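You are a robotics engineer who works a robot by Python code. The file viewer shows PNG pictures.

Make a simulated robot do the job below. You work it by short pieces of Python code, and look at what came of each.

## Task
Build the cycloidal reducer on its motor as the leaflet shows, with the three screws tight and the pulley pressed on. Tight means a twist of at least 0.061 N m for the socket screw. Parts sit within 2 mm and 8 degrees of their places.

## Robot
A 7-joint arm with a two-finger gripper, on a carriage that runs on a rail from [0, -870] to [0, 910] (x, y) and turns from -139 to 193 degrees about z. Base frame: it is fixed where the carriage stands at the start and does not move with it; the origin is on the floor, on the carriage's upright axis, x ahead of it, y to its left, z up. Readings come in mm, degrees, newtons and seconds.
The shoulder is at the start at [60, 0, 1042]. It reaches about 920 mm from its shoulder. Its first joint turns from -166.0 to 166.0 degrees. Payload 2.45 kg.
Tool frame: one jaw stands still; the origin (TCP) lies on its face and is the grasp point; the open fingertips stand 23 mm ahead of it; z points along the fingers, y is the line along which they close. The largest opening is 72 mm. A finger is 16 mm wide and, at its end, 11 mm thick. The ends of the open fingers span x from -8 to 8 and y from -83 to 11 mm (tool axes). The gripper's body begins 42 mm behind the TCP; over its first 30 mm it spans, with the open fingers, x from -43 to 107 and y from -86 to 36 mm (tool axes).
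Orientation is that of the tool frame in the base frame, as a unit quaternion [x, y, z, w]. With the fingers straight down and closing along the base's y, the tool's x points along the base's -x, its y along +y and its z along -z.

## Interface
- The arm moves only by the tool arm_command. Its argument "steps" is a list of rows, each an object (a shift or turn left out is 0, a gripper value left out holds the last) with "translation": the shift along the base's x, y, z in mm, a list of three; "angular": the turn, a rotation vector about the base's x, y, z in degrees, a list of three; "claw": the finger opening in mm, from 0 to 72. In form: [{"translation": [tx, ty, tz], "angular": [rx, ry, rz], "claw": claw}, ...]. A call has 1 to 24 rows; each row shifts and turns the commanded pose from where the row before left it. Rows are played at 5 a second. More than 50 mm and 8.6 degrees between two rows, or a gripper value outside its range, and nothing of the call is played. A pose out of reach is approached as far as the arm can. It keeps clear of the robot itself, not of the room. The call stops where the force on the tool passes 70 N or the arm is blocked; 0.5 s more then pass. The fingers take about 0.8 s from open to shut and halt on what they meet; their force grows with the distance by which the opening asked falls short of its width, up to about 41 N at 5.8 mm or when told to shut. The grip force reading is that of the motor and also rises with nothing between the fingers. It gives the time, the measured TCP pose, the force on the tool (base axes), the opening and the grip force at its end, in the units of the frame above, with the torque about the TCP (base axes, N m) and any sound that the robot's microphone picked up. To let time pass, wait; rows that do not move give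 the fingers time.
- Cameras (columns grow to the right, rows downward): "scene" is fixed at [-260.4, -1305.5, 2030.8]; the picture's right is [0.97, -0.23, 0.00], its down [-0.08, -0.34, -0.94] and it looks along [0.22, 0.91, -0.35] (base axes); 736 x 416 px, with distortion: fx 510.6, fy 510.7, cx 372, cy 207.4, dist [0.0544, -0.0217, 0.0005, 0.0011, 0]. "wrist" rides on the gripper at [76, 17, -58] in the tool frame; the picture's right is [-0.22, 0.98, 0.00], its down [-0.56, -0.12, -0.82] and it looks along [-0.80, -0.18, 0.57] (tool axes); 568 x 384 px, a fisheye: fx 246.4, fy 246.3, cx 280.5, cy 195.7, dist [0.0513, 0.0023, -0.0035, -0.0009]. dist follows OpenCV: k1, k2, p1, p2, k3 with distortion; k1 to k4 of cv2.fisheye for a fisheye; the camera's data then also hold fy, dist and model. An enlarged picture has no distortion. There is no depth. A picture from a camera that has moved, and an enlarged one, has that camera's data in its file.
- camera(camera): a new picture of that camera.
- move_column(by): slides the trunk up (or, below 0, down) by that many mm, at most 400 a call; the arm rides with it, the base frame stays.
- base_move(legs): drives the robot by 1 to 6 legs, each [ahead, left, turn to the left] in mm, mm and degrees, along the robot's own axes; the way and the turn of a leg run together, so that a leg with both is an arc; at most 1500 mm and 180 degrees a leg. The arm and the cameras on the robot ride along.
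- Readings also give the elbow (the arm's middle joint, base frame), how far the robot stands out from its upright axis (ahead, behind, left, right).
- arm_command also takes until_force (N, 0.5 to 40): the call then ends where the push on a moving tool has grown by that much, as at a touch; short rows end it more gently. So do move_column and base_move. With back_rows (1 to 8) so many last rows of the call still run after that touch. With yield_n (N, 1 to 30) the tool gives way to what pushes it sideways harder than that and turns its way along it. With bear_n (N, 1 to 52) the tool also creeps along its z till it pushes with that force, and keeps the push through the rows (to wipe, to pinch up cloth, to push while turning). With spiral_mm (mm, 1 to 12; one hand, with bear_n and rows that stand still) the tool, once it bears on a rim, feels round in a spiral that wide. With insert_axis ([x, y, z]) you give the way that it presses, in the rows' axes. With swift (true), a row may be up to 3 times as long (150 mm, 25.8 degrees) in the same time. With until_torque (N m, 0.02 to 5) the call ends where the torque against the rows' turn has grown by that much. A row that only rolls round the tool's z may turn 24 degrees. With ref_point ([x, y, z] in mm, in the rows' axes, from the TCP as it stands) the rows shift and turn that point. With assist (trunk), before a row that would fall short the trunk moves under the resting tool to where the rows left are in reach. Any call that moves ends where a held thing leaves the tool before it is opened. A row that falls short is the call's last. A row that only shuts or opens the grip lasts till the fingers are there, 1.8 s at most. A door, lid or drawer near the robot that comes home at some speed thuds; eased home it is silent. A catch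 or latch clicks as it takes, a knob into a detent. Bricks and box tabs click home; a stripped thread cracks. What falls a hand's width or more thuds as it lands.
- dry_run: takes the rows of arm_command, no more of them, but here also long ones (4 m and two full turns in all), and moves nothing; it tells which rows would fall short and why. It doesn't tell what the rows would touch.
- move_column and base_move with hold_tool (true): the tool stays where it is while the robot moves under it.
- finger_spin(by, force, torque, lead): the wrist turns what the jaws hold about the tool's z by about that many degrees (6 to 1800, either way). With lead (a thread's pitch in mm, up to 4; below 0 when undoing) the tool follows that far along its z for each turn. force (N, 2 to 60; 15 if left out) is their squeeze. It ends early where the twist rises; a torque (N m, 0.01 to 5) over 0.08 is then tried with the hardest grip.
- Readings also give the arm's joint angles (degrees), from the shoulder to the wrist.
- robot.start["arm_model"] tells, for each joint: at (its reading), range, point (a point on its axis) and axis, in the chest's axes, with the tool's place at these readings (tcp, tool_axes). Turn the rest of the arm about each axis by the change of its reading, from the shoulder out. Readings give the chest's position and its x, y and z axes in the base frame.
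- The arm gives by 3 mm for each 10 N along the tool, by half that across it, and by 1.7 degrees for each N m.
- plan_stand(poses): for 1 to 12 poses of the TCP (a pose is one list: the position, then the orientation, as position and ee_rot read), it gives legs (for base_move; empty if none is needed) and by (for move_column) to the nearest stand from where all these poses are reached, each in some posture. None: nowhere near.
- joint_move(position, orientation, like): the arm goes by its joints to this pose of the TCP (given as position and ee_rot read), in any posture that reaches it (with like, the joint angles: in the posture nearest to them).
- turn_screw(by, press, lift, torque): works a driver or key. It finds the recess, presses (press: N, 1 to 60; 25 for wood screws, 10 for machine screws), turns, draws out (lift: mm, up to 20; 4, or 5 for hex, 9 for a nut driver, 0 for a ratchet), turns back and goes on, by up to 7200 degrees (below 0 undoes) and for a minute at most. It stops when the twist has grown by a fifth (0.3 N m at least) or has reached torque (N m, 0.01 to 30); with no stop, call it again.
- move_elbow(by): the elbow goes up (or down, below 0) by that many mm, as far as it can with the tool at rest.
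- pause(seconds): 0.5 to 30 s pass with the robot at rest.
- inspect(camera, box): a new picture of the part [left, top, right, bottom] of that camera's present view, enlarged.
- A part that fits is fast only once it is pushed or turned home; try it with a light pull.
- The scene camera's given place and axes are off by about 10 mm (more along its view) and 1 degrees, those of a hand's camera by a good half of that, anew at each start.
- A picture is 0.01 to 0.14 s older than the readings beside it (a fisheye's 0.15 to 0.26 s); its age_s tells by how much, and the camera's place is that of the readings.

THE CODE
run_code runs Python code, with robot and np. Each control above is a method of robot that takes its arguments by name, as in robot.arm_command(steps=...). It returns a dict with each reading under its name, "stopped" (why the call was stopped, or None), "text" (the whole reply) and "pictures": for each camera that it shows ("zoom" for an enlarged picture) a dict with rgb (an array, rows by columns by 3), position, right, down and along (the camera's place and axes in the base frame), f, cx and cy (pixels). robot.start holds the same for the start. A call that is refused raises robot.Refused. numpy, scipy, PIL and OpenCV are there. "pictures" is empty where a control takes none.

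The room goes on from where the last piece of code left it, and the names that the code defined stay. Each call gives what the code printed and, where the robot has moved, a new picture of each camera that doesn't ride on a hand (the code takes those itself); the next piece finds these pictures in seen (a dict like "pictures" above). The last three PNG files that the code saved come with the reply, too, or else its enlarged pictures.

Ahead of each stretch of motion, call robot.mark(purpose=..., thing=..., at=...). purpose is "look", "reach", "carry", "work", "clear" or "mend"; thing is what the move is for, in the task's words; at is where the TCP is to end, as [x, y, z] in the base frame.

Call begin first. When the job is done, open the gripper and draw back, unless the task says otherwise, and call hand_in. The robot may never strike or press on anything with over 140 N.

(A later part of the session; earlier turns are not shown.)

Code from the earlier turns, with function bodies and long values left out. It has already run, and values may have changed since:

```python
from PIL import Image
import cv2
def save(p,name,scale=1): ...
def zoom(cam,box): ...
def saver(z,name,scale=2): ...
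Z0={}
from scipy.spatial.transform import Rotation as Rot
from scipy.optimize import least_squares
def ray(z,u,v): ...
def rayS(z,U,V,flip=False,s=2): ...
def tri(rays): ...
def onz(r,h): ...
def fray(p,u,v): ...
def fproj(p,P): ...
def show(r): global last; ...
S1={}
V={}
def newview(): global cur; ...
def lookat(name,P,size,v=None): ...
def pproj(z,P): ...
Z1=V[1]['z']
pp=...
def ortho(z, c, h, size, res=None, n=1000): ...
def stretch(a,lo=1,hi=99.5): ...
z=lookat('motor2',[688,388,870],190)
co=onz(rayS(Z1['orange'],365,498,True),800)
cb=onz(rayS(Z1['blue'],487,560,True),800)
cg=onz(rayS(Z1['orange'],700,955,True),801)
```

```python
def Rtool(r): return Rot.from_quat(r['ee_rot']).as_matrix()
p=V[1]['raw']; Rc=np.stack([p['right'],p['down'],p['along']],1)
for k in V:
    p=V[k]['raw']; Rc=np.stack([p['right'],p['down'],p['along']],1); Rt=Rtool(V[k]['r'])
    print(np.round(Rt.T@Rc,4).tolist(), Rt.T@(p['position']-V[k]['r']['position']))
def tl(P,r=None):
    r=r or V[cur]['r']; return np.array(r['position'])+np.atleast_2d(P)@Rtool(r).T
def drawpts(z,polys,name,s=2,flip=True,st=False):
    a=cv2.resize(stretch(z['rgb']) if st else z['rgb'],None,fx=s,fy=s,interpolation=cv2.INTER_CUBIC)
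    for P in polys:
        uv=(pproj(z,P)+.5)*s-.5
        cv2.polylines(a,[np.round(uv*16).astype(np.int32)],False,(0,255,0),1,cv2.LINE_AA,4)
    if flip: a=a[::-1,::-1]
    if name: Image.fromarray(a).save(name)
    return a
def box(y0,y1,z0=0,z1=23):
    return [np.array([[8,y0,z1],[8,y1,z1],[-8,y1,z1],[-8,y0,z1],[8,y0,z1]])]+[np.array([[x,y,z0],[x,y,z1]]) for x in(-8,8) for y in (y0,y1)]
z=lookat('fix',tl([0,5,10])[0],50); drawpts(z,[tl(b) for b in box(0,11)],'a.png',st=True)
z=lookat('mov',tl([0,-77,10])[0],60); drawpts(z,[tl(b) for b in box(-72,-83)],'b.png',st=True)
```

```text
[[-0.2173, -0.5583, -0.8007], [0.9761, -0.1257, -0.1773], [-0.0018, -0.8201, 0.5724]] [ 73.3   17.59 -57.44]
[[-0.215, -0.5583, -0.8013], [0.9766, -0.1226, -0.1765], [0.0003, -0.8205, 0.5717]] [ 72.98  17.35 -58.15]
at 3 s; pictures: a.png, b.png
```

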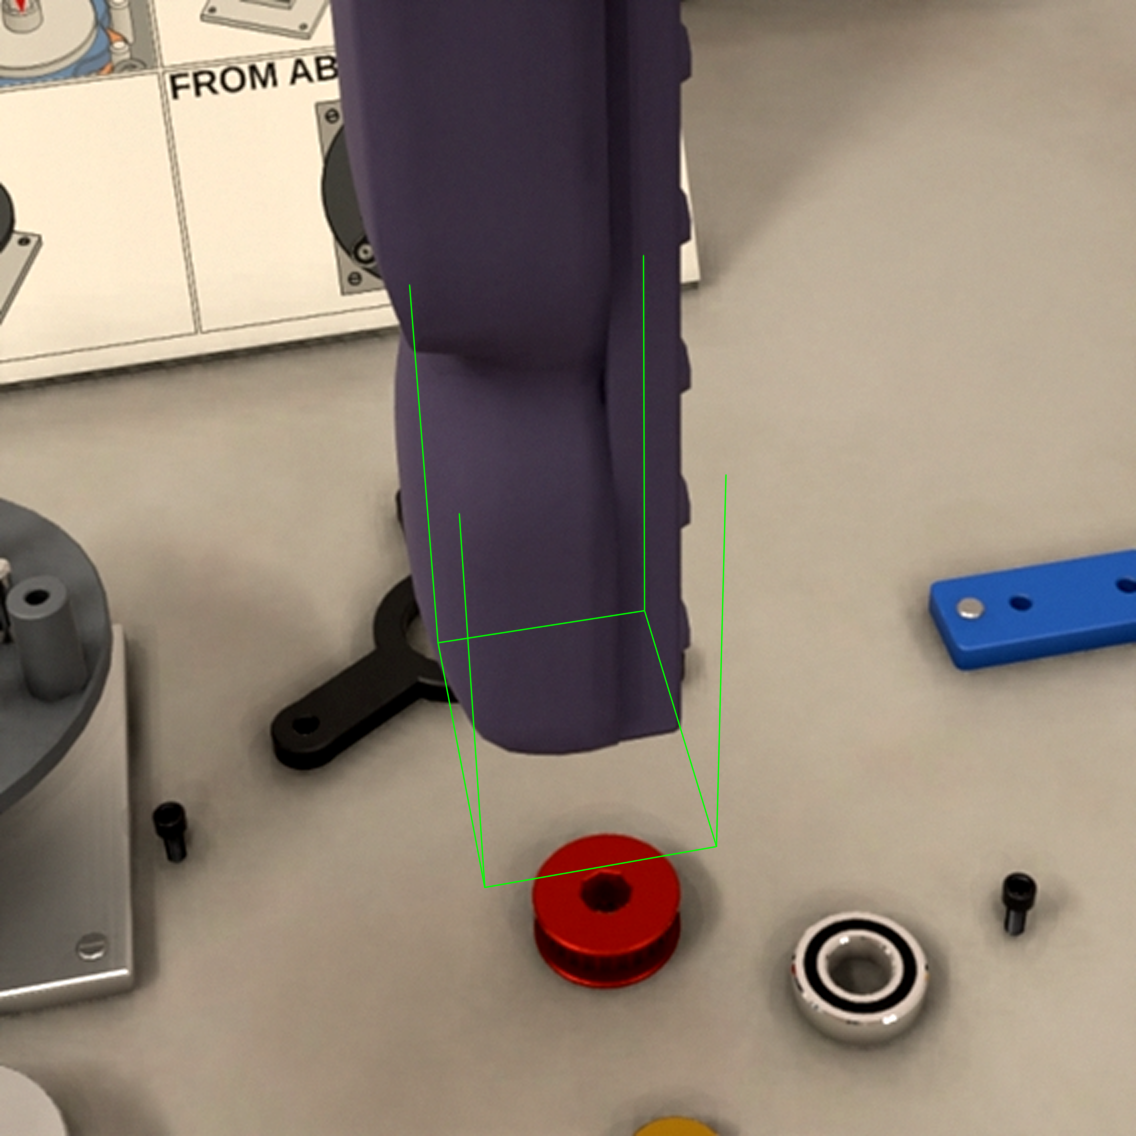

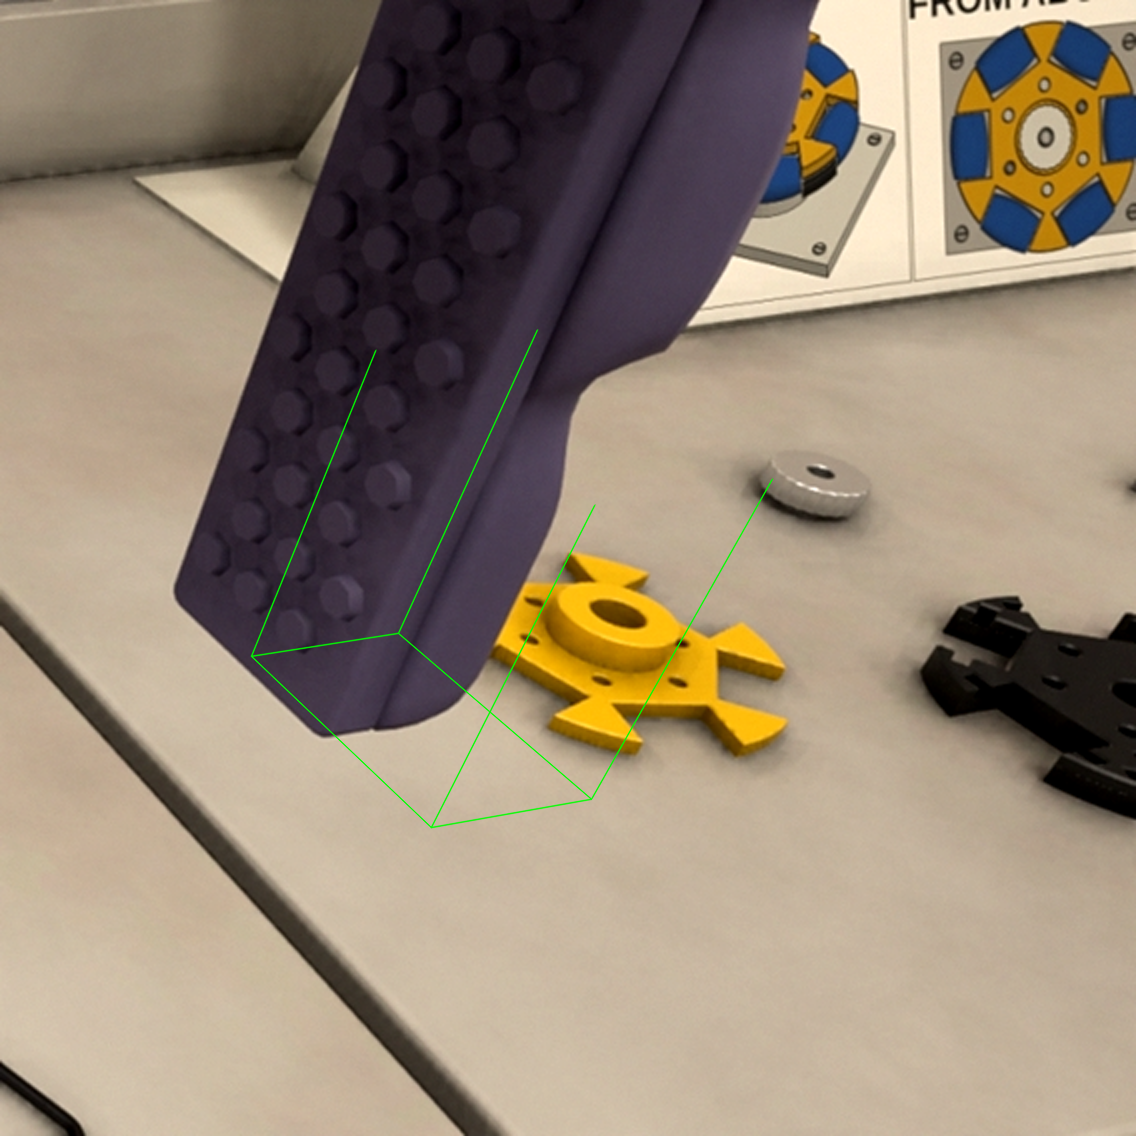

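```python
R0=np.diag([-1.,1,-1])
def Ryaw(y): return Rot.from_euler('z',y,degrees=True).as_matrix()@R0
def yawof(R): 
    return float(np.degrees(np.arctan2(-R[1,0],-R[0,0])))
CMD=dict(p=np.array(last['position'],float),R=Ryaw(0.0))
def rows_to(wps,v=40,w=8.0,ease=True):
    # wps: list of (pos, R or yaw or None, claw or None); rows along the polyline
    rows=[];p=CMD['p'].copy();R=CMD['R'].copy()
    for wp in wps:
        q=np.array(wp[0],float); Rn=wp[1] if len(wp)>1 and wp[1] is not None else R
        if np.isscalar(Rn): Rn=Ryaw(Rn)
        cl=wp[2] if len(wp)>2 else None
        vv=wp[3] if len(wp)>3 else v
        rv=Rot.from_matrix(Rn@R.T).as_rotvec(degrees=True); d=q-p
        n=max(1,int(np.ceil(max(np.linalg.norm(d)/vv,np.linalg.norm(rv)/w)-1e-6)))
        for i in range(n):
            row=dict(translation=[float(x) for x in d/n],angular=[float(x) for x in rv/n])
            if cl is not None: row['claw']=float(cl)
            rows.append(row)
        p=q;R=Rn
    return rows,p,R
def go(wps,v=40,w=8.0,**kw):
    rows,p,R=rows_to(wps,v,w)
    for i in range(0,len(rows),24):
        r=robot.arm_command(steps=rows[i:i+24],**kw)
        if r['stopped']: break
    show(r)
    if r['stopped']: CMD['p']=np.array(r['position'],float); CMD['R']=R
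    else: CMD['p']=p;CMD['R']=R
    print('  cmd',CMD['p'],'read-cmd',np.array(r['position'])-p)
    return r
robot.mark(purpose='reach',thing='yellow eccentric cam',at=[548,223,818])
r=go([([530,250,975],20,45)])
newview()
z=lookat('motor',[688,388,870],140); saver(z,'a.png')
z=lookat('shaft',[688,388,870],45); Image.fromarray(stretch(z['rgb'][::-1,::-1])).resize((1136,1136),Image.LANCZOS).save('b.png')
saver(V[cur]['raw'],'c.png')
```

```text
t 5.0 pos [530.8, 250.7, 976.2] rot [-0.174, 0.985, -0.001, -0.001] F [-0.7, 0.6, 0.7] T [0.0, -0.02, -0.05] w 44.9 g 0.1 
  J [14.7, 30.2, 1.7, 107.9, -14.1, 48.8, -44.9] stopped None
   ["joints allow a turn about the tool's z of: [340.0, -160.0]"]
  cmd [530. 250. 975.] read-cmd [0.8 0.7 1.2]
at 5 s; pictures: scene, a.png, b.png, c.png
```

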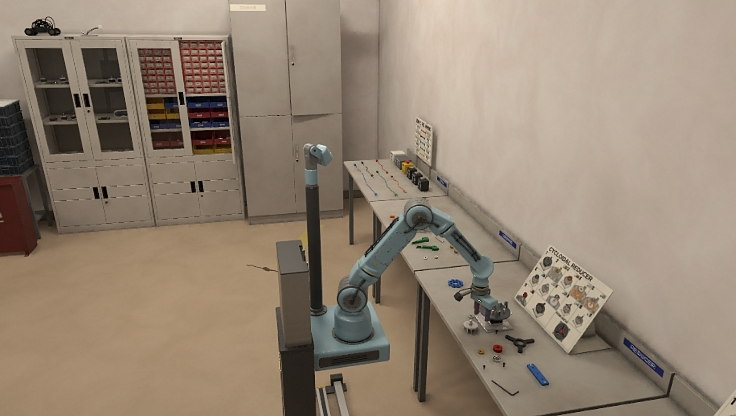

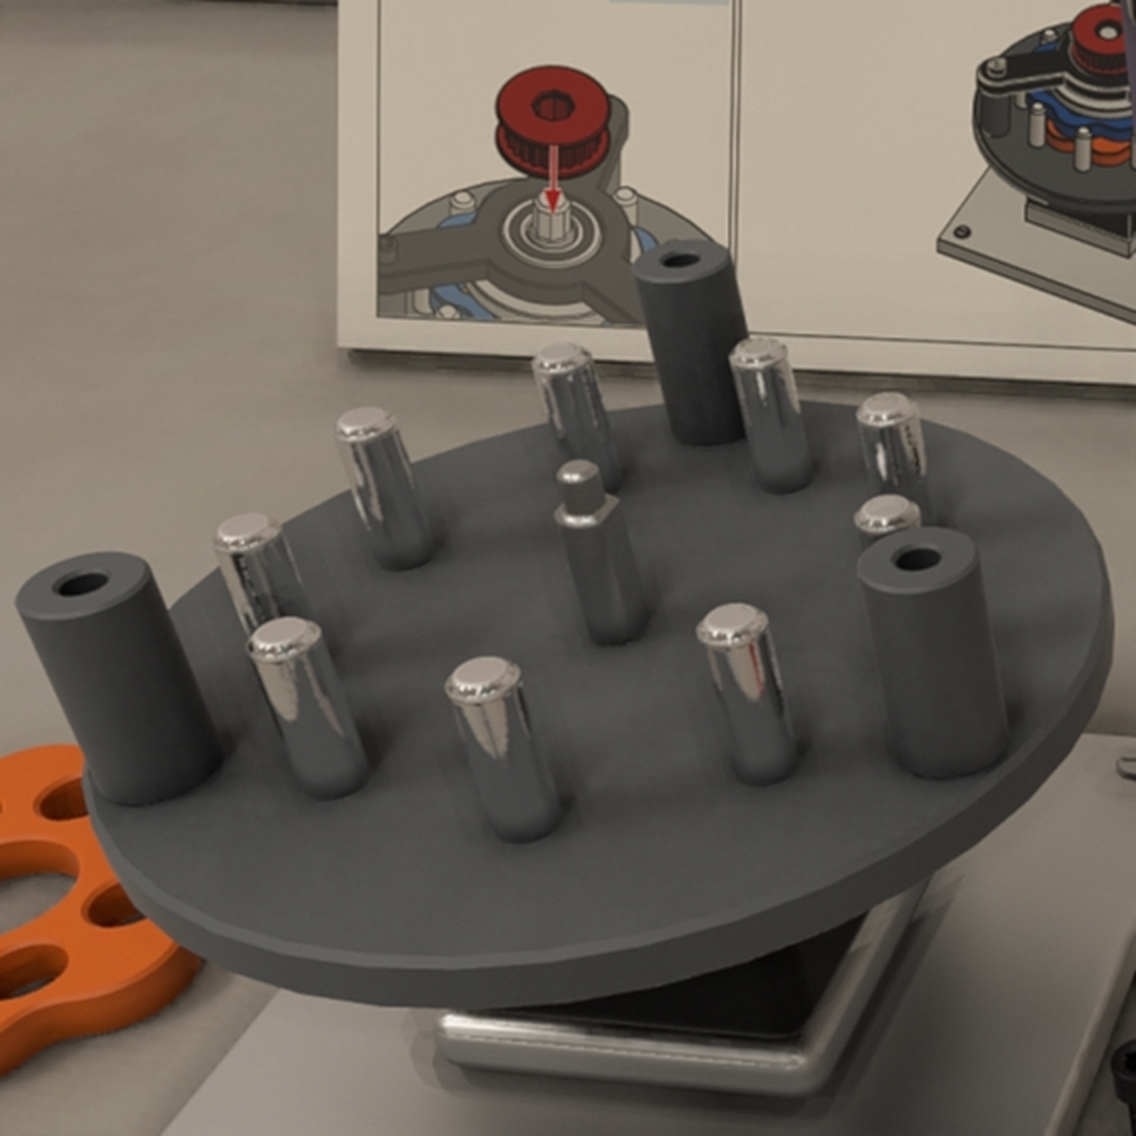

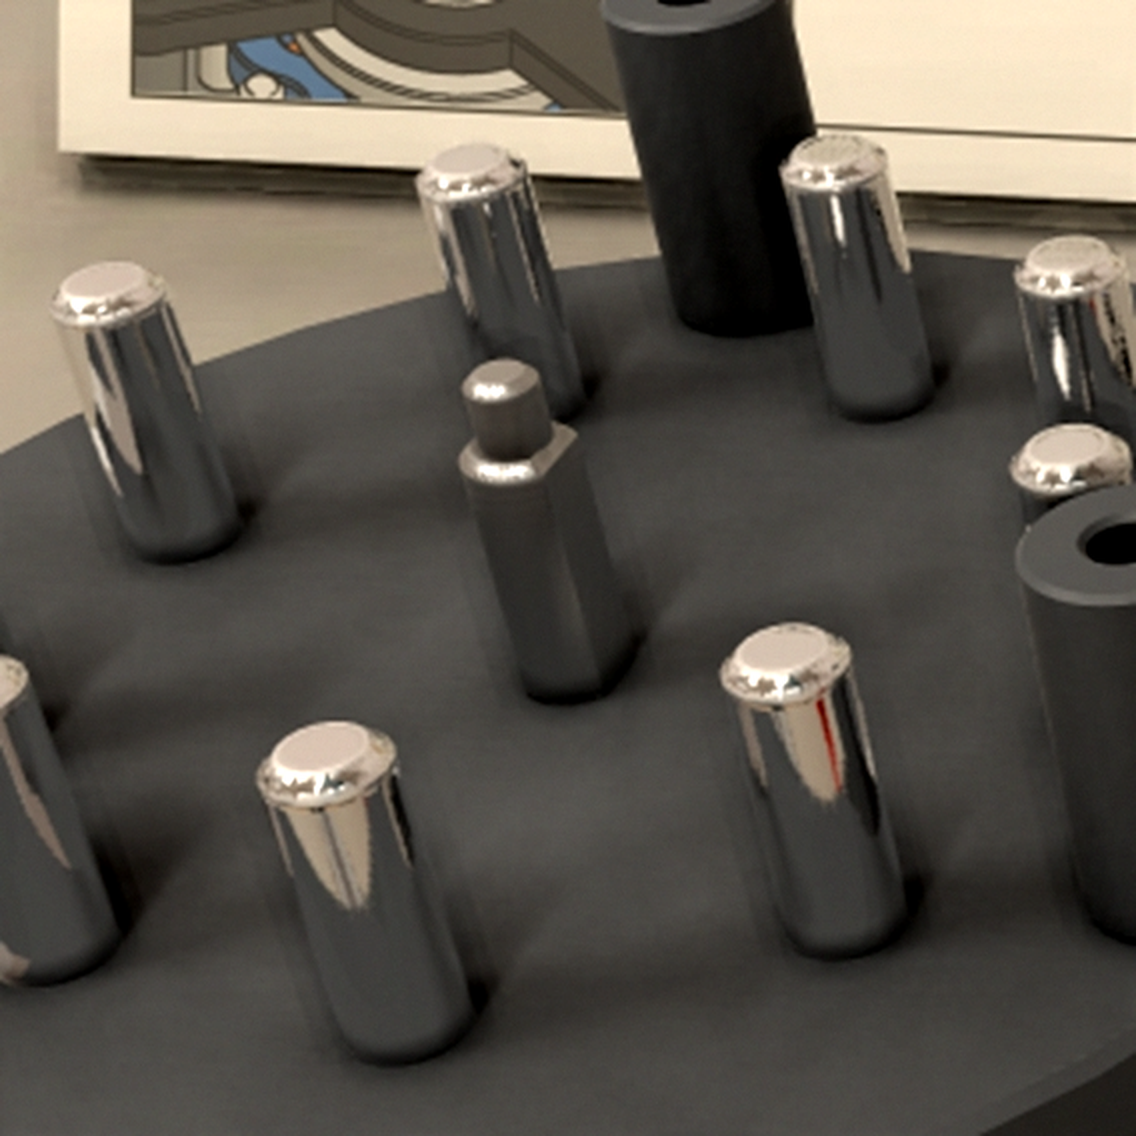

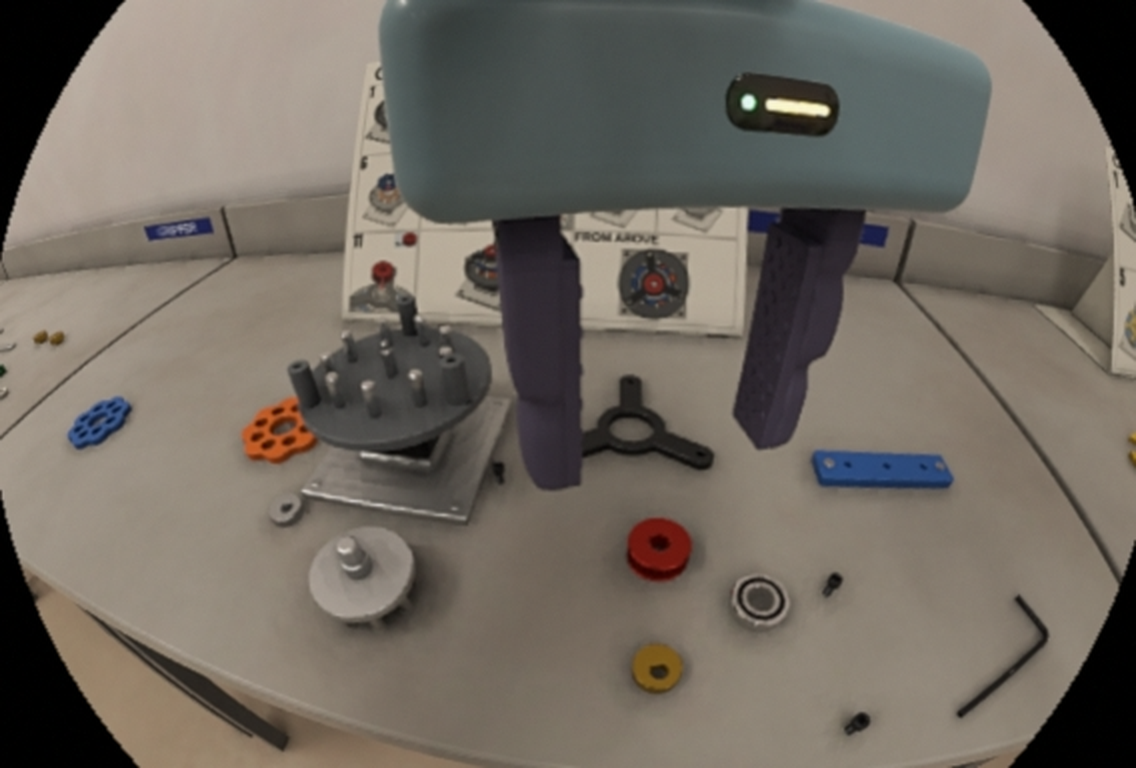

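```python
for n,P,s in [('yellow',[548,211,800],50),('bearing',[590,158,802],50),('pulley',[620,213,805],50),('spider',[710,225,800],150),('bar',[696,47,803],120),('carrier',[572,365,815],90),('grey',[610,450,801],50),('orange',[686,503,800],100),('scrC',[666,316,805],40),('scrA',[519,118,805],40),('scrB',[598,116,805],40),('blue',[650,736,800],100)]:
    lookat(n,P,s)
lookat('fix',tl([0,5,10])[0],50);lookat('mov',tl([0,-50,10])[0],60)
Z2=V[2]['z']
Z2['above']=zoom('wrist',[568-654/2-25,384-283/2-25,568-654/2+25,384-283/2+25]); saver(Z2['above'],'a.png')
saver(Z2['spider'],'b.png')
Image.fromarray(np.vstack([np.hstack([Z2[k]['rgb'][::-1,::-1] for k in ks]) for ks in (('yellow','bearing','pulley'),('carrier','grey','scrC'))])).save('c.png')
for k in V:
    p=V[k]['raw']; Rc=np.stack([p['right'],p['down'],p['along']],1); Rt=Rtool(V[k]['r'])
    print(np.round(Rt.T@Rc,4).tolist(), Rt.T@(p['position']-V[k]['r']['position']))
```

```text
[[-0.2173, -0.5583, -0.8007], [0.9761, -0.1257, -0.1773], [-0.0018, -0.8201, 0.5724]] [ 73.3   17.59 -57.44]
[[-0.215, -0.5583, -0.8013], [0.9766, -0.1226, -0.1765], [0.0003, -0.8205, 0.5717]] [ 72.98  17.35 -58.15]
[[-0.2159, -0.56, -0.7999], [0.9764, -0.1254, -0.1759], [-0.0018, -0.819, 0.5738]] [ 74.08  16.33 -59.26]
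at 5 s; pictures: a.png, b.png, c.png
```

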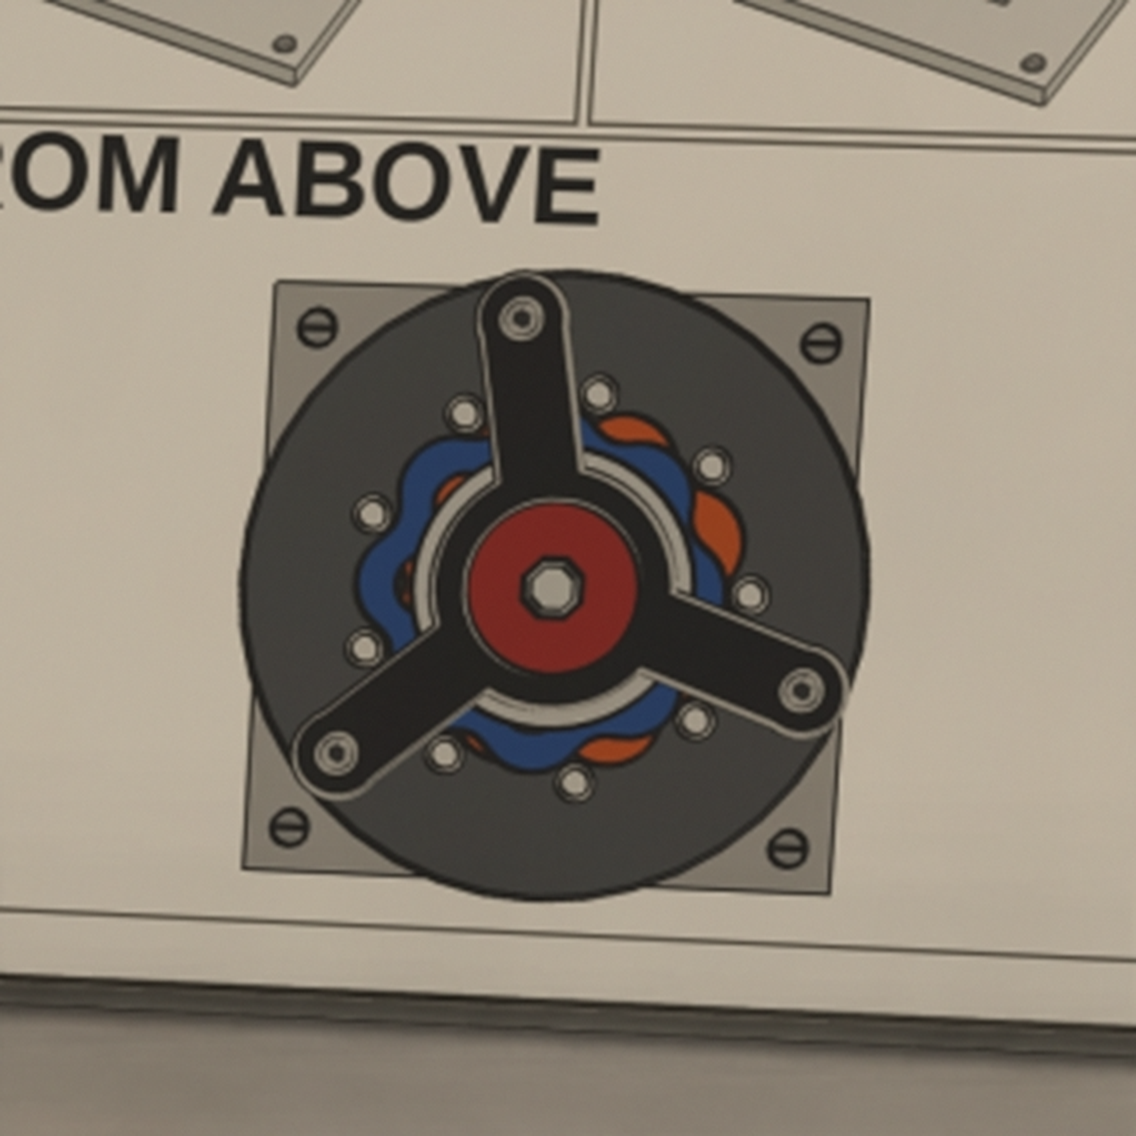

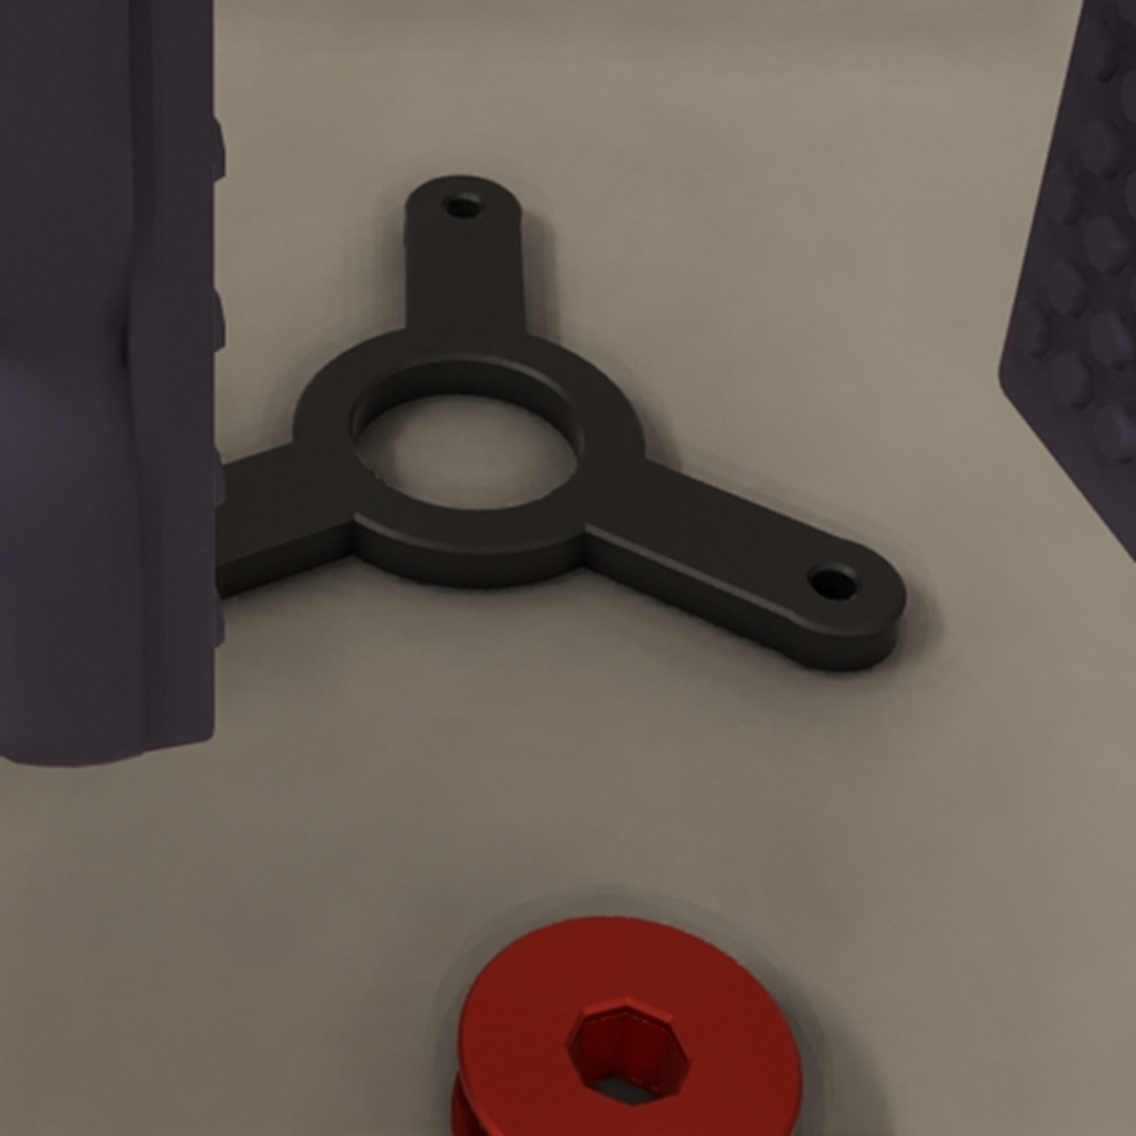

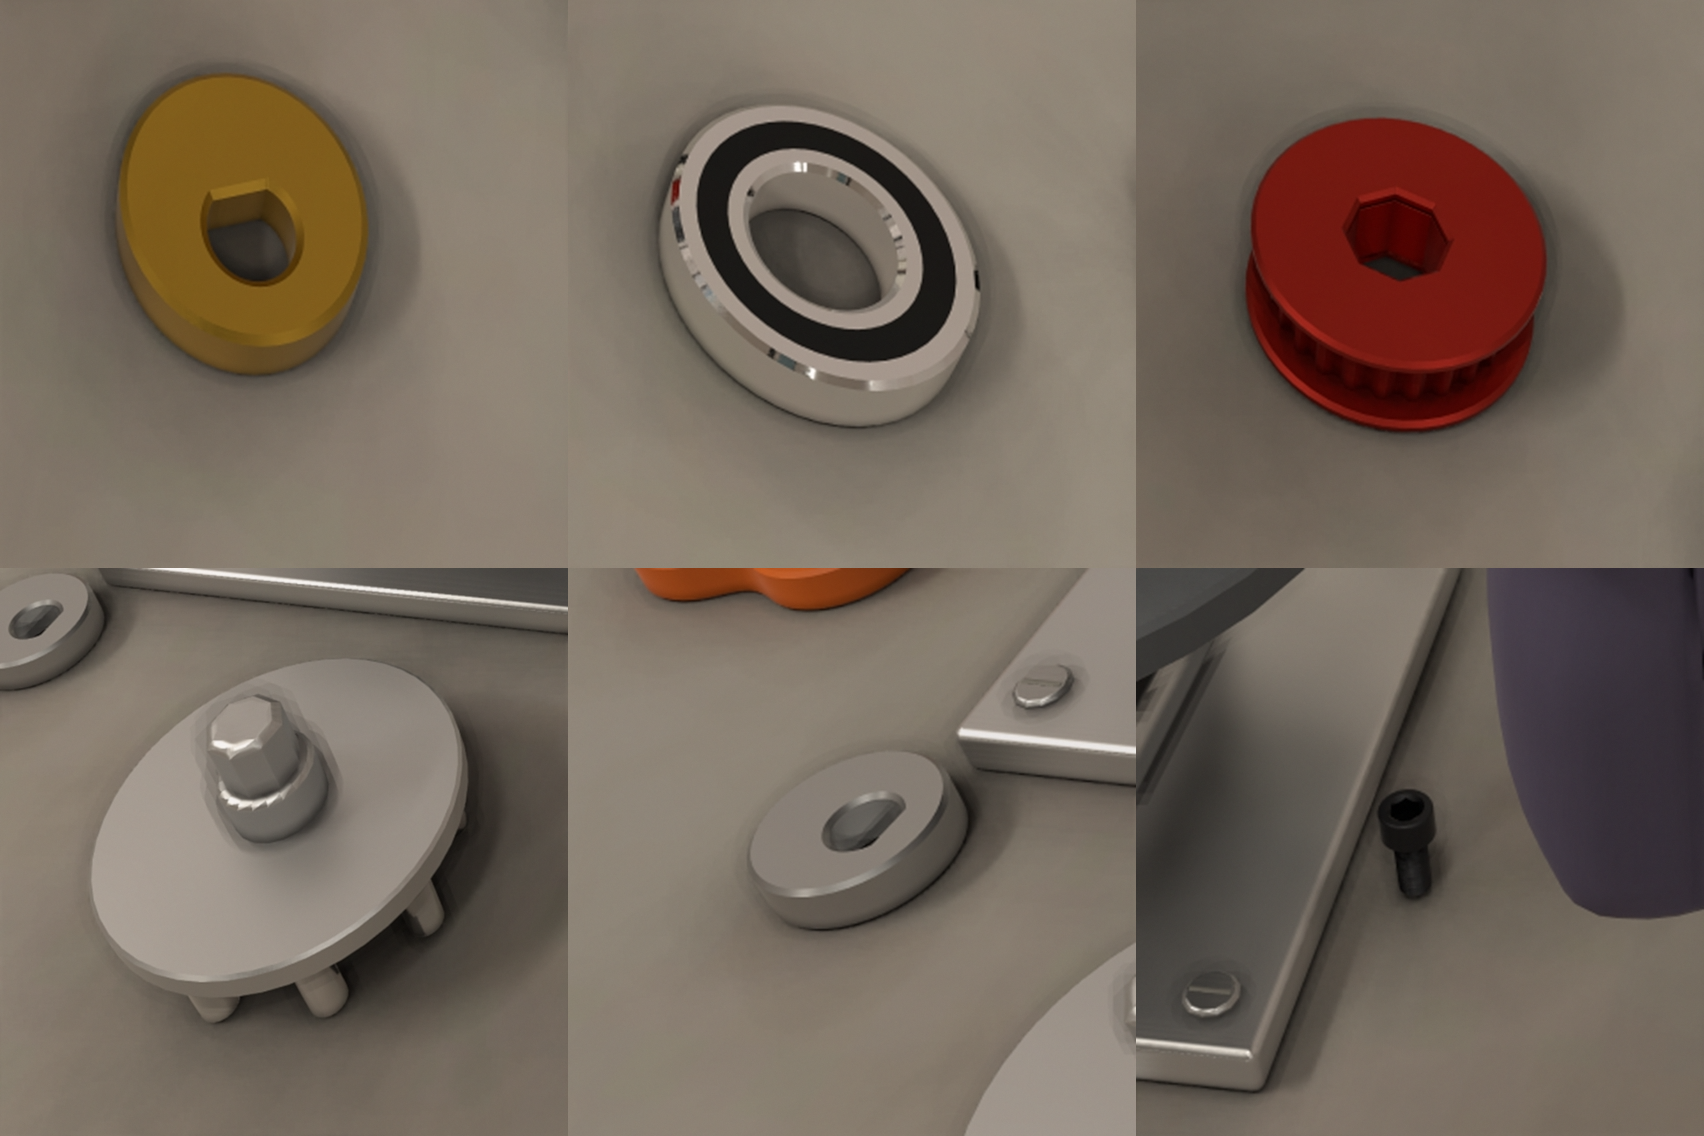

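```python
def camray(z,u,v):
    d=np.stack([(np.asarray(u,float)-z['cx'])/z['f'],(np.asarray(v,float)-z['cy'])/z['f'],np.ones_like(np.asarray(u,float))],-1)
    return d/np.linalg.norm(d,axis=-1,keepdims=True)
def click(v,zn,U,Vv,s=2):
    z=V[v]['z'][zn]; u=567-((U+.5)/s-.5); w=567-((Vv+.5)/s-.5); return camray(z,u,w)
PO=[]
def addp(v,zn,d):
    for k,(U,W_) in d.items(): PO.append((v,k,click(v,zn,U,W_)))
addp(0,'p2',dict(yh=(404,722),ph=(534,371),be=(770,461),sA=(866,748),sB=(980,365),sC=(116,278),sp1=(374,161),sp2=(802,75)))
addp(0,'p3',dict(b1=(526,175),b3=(794,130)));addp(0,'l3',dict(pA=(226,929),pB=(315,1118),sh=(113,1104)))
addp(1,'parts',dict(yh=(172,845),ph=(45,366),be=(476,492),sA=(954,860),sB=(745,357)))
addp(1,'motor',dict(sC=(896,856),sp1=(1112,713),pA=(297,255),pB=(686,510),sh=(331,490)));addp(1,'bar',dict(b1=(182,624),b3=(596,555)));addp(1,'orange',dict(pC=(744,133),gh=(714,946)))
addp(1,'motor',{f'n{i}':c for i,c in enumerate([(408,326),(224,372),(83,481),(51,612),(162,700),(361,692),(543,595),(617,465),(560,362)])})
addp(2,'motor',{f'n{i}':c for i,c in enumerate([(762,347),(562,354),(366,418),(250,527),(287,630),(485,672),(733,617),(888,507),(888,404)])})
addp(2,'motor',dict(pA=(680,260),pB=(917,558),pC=(83,583),sh=(577,468)))
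addp(2,'bearing',dict(be=(514,480)));addp(2,'yellow',dict(yh=(504,466)));addp(2,'pulley',dict(ph=(522,468)));addp(2,'scrC',dict(sC=(538,476)));addp(2,'spider',dict(sp2=(833,580)));addp(2,'grey',dict(gh=(592,504)))
def campose0(v):
    p=V[v]['raw']; Rc=np.stack([p['right'],p['down'],p['along']],1); u,s,vt=np.linalg.svd(Rc); return u@vt,np.array(p['position'],float)
names=sorted({k for _,k,_ in PO})
X0=np.array([tri([(campose0(v)[1],campose0(v)[0]@d) for v,k2,d in PO if k2==k])[0] for k in names])
def res(x,ret=False):
    m=x[:6]; dv=x[6:6+18].reshape(3,6); X=x[24:].reshape(-1,3); out=[]
    poses={}
    for v in range(3):
        R,p=campose0(v); poses[v]=(Rot.from_rotvec(dv[v,3:]).as_matrix()@R@Rot.from_rotvec(m[3:]).as_matrix(), p+R@m[:3]+dv[v,:3])
    for v,k,d in PO:
        R,p=poses[v]; e=R.T@(X[names.index(k)]-p); out+=list((e/np.linalg.norm(e)-d)/0.0007)
    out+=list(m[:3]/5)+list(m[3:]/0.01)+list((dv[:,:3]/0.6).ravel())+list((dv[:,3:]/0.002).ravel())
    zz=lambda k:X[names.index(k)][2]
    out+=[(zz('pA')-zz('pB'))/.1,(zz('pA')-zz('pC'))/.1,(zz('sA')-zz('sB'))/.1,(zz('sA')-zz('sC'))/.1,(zz('yh')-zz('gh'))/.2,(zz('b1')-zz('b3'))/.1,(zz('sp1')-zz('sp2'))/.1]+[(zz('n0')-zz(f'n{i}'))/.1 for i in range(1,9)]
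    if ret: return poses,X
    return np.array(out)
s=least_squares(res,np.r_[np.zeros(24),X0.ravel()],loss='soft_l1')
print(s.cost,s.x[:3],np.degrees(s.x[3:6])); print(s.x[6:24].reshape(3,6)*[1,1,1,57.3,57.3,57.3])
POSE,X=res(s.x,True); PT=dict(zip(names,X))
for k in names: print(k,PT[k])
```

```text
8.722904111654131 [-0.85 -0.94 -1.37] [-0.14  0.29  0.42]
[[ 0.03  0.18 -0.04  0.05  0.03  0.01]
 [-0.06 -0.11  0.36 -0.02 -0.07 -0.05]
 [ 0.03 -0.07 -0.3  -0.02  0.02  0.05]]
b1 [695.3   82.4  806.65]
b3 [695.34  18.56 806.65]
be [588.72 161.52 806.5 ]
gh [610.15 450.91 805.56]
n0 [724.47 381.88 884.86]
n1 [719.31 408.85 884.86]
n2 [698.93 426.38 884.87]
n3 [671.76 426.32 884.85]
n4 [651.19 408.91 884.87]
n5 [646.28 382.12 884.86]
n6 [659.98 358.67 884.87]
n7 [685.37 349.23 884.87]
n8 [710.7  358.47 884.87]
pA [738.58 398.9  890.52]
pB [666.59 337.95 890.52]
pC [650.07 431.46 890.52]
ph [619.36 216.54 811.44]
sA [518.35 121.12 813.6 ]
sB [597.32 119.44 813.59]
sC [665.01 318.87 813.6 ]
sh [685.38 389.33 887.75]
sp1 [695.26 283.07 805.13]
sp2 [700.09 188.2  805.13]
yh [546.8  214.35 805.58]
at 5 s; pictures: none, as the robot has not moved
```

```python
def st(z,s=2,lo=0.5,hi=45): 
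    a=z['rgb'][::-1,::-1].astype(float); a=np.clip(a/110*255,0,255).astype(np.uint8); return cv2.resize(a,None,fx=s,fy=s,interpolation=cv2.INTER_CUBIC)
Image.fromarray(st(V[1]['z']['mov'])).save('a.png');Image.fromarray(st(V[2]['z']['mov'])).save('b.png');Image.fromarray(st(V[2]['z']['fix'])).save('c.png')
```

```text
at 5 s; pictures: a.png, b.png, c.png
```

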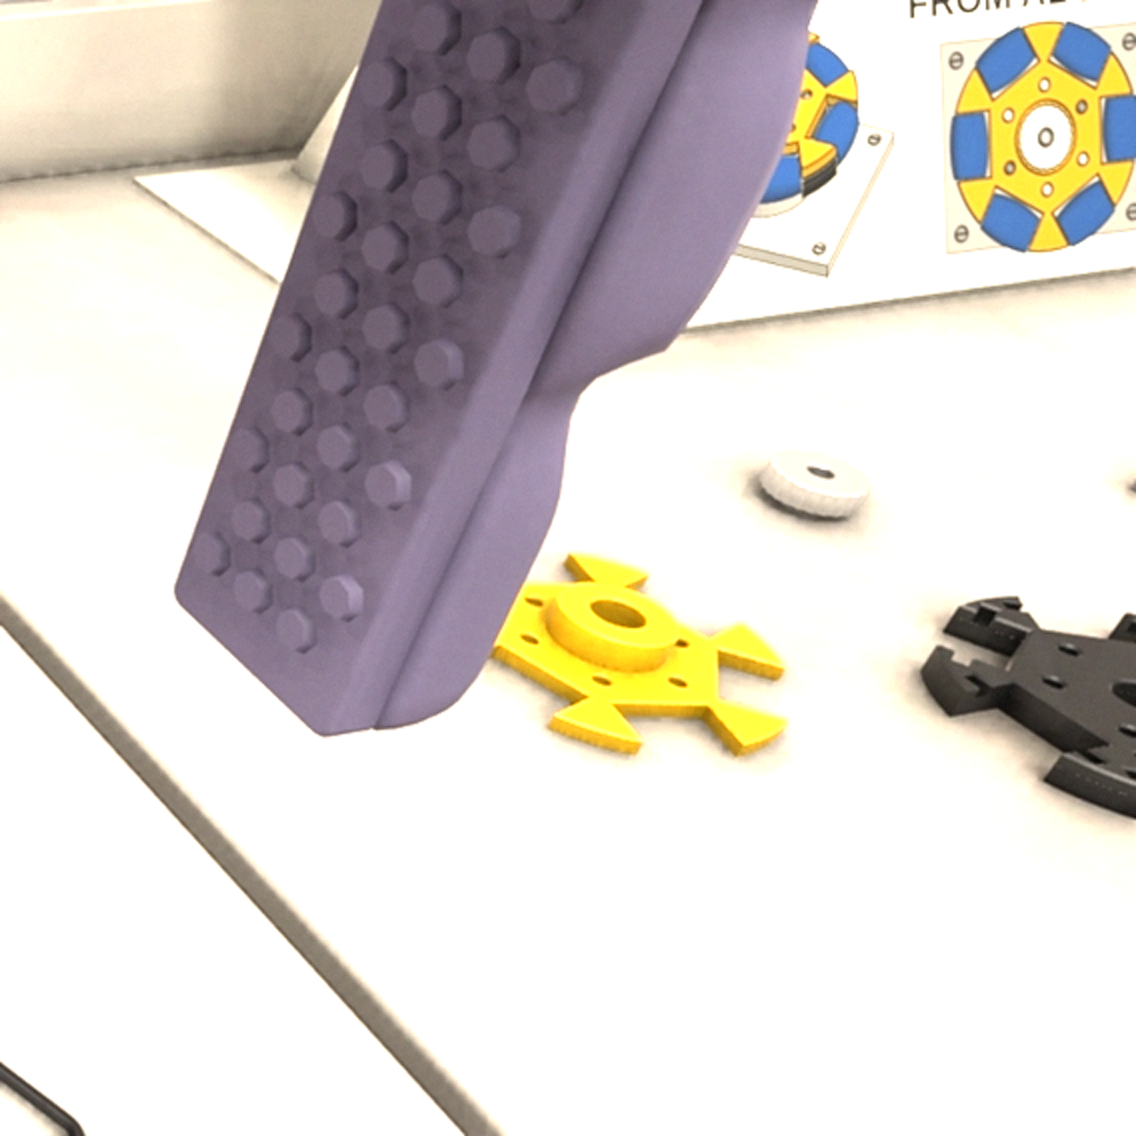

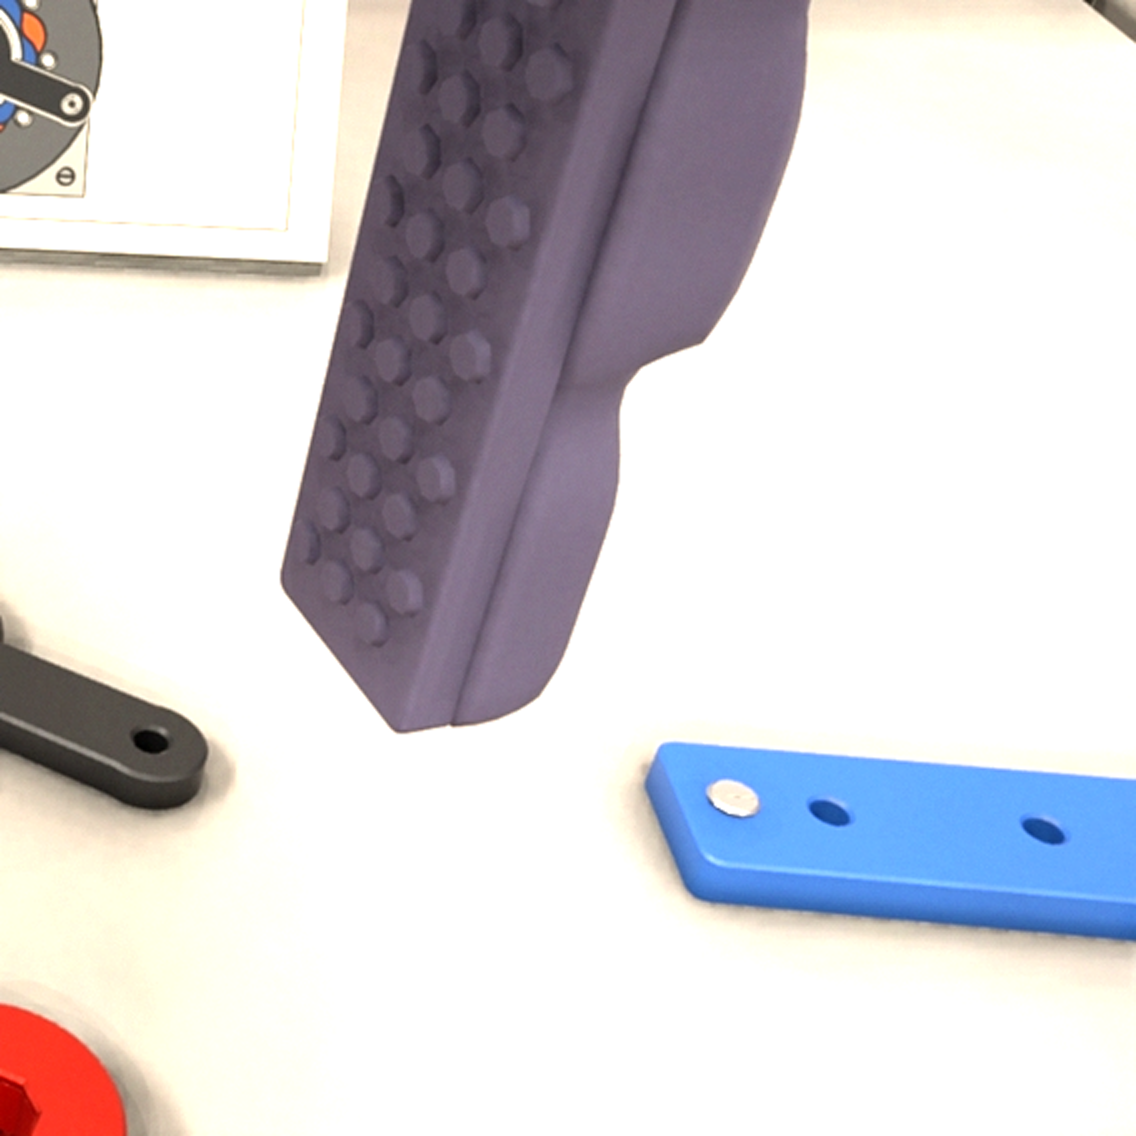

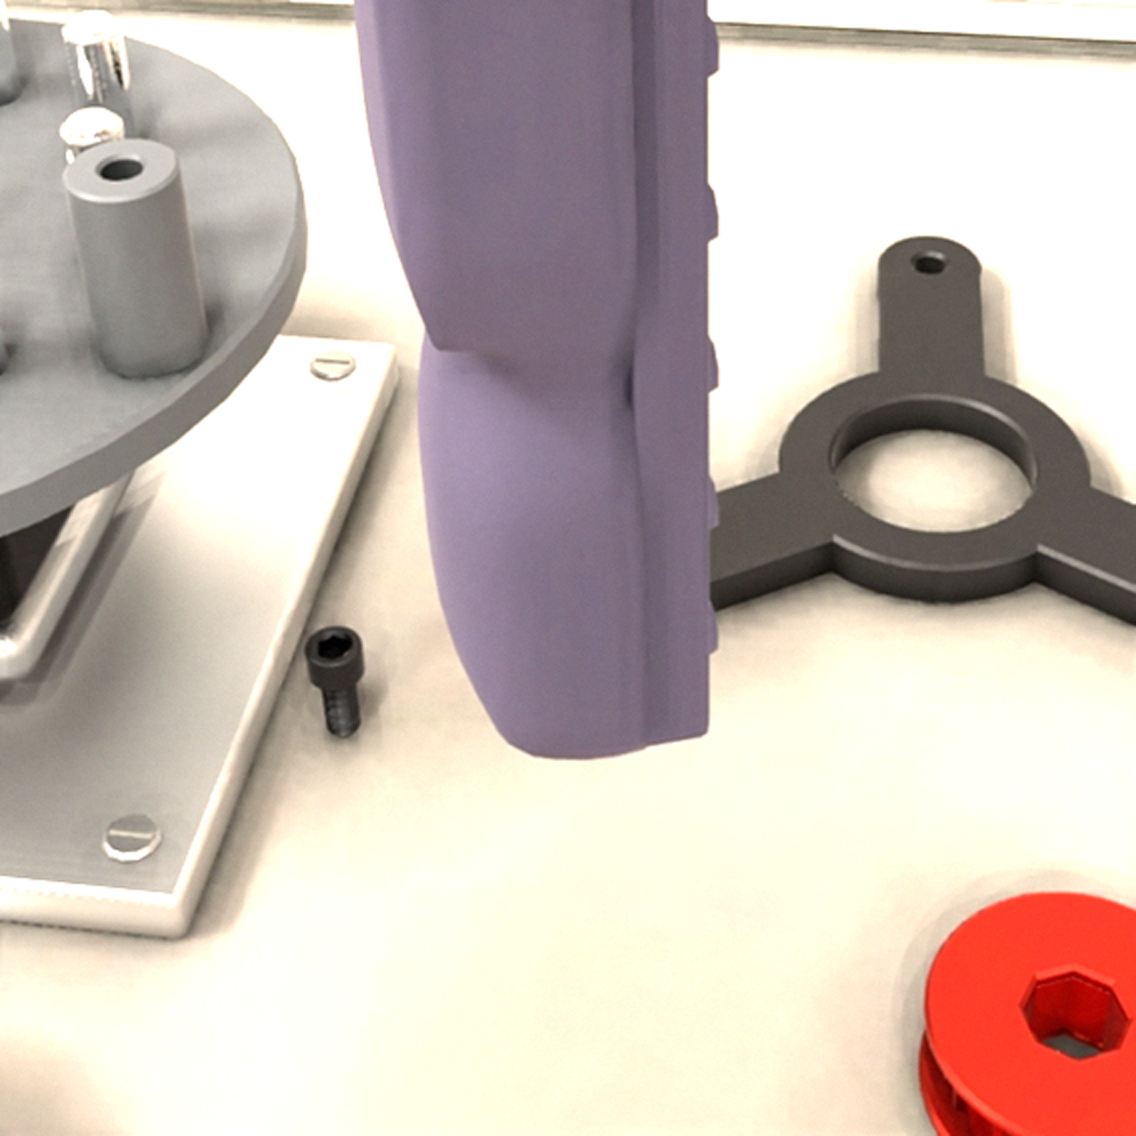

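```python
Rm_list=[Rtool(V[v]['r']).T@POSE[v][0] for v in range(3)]
RM=Rot.from_matrix(Rm_list).mean().as_matrix(); print(np.round(RM,4))
print([Rtool(V[v]['r']).T@(POSE[v][1]-V[v]['r']['position']) for v in range(3)])
fp=dict(near=((323,738),(398,734)),far=((173,594),(280,582)),d1=((292,631),(367,624)),d2=((337,597),(400,592)),d3=((384,484),(431,478)),d4=((434,363),(466,356)),d5=((488,232),(504,222)),d6=((207,553),(303,541)),notch=((668,349),(704,342)))
for k,(a,b) in fp.items():
    ra=RM@click(1,'mov',*a); rb=RM@click(2,'mov',*b)
    P,e=tri([(np.array([0,72.1,0]),ra),(np.array([0,44.9,0]),rb)])
    print(k,P,e)
d=RM@click(2,'fix',709,736); print('fixed near corner',d/d[2]*81)
```

```text
[[-0.22 -0.56 -0.8 ]
 [ 0.98 -0.13 -0.17]
 [-0.01 -0.82  0.57]]
[array([ 75.08,  17.29, -57.41]), array([ 74.85,  16.76, -58.52]), array([ 75.88,  15.78, -58.97])]
near [-76.74 -19.83  85.63] [0.01, 0.01]
far [-92.21 -19.85  85.62] [0.04, 0.04]
d1 [-81.17 -18.97  80.11] [0.01, 0.01]
d2 [-79.06 -19.    75.78] [0.01, 0.01]
d3 [-78.99 -18.93  67.15] [0.0, 0.0]
d4 [-79.26 -19.22  58.93] [0.01, 0.01]
d5 [-79.6  -19.58  50.7 ] [0.02, 0.02]
d6 [-90.41 -19.62  80.64] [0.01, 0.01]
notch [-76.19 -31.68  57.94] [0.01, 0.01]
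fixed near corner [-72.51 -16.61  81.  ]
at 5 s; pictures: none, as the robot has not moved
```

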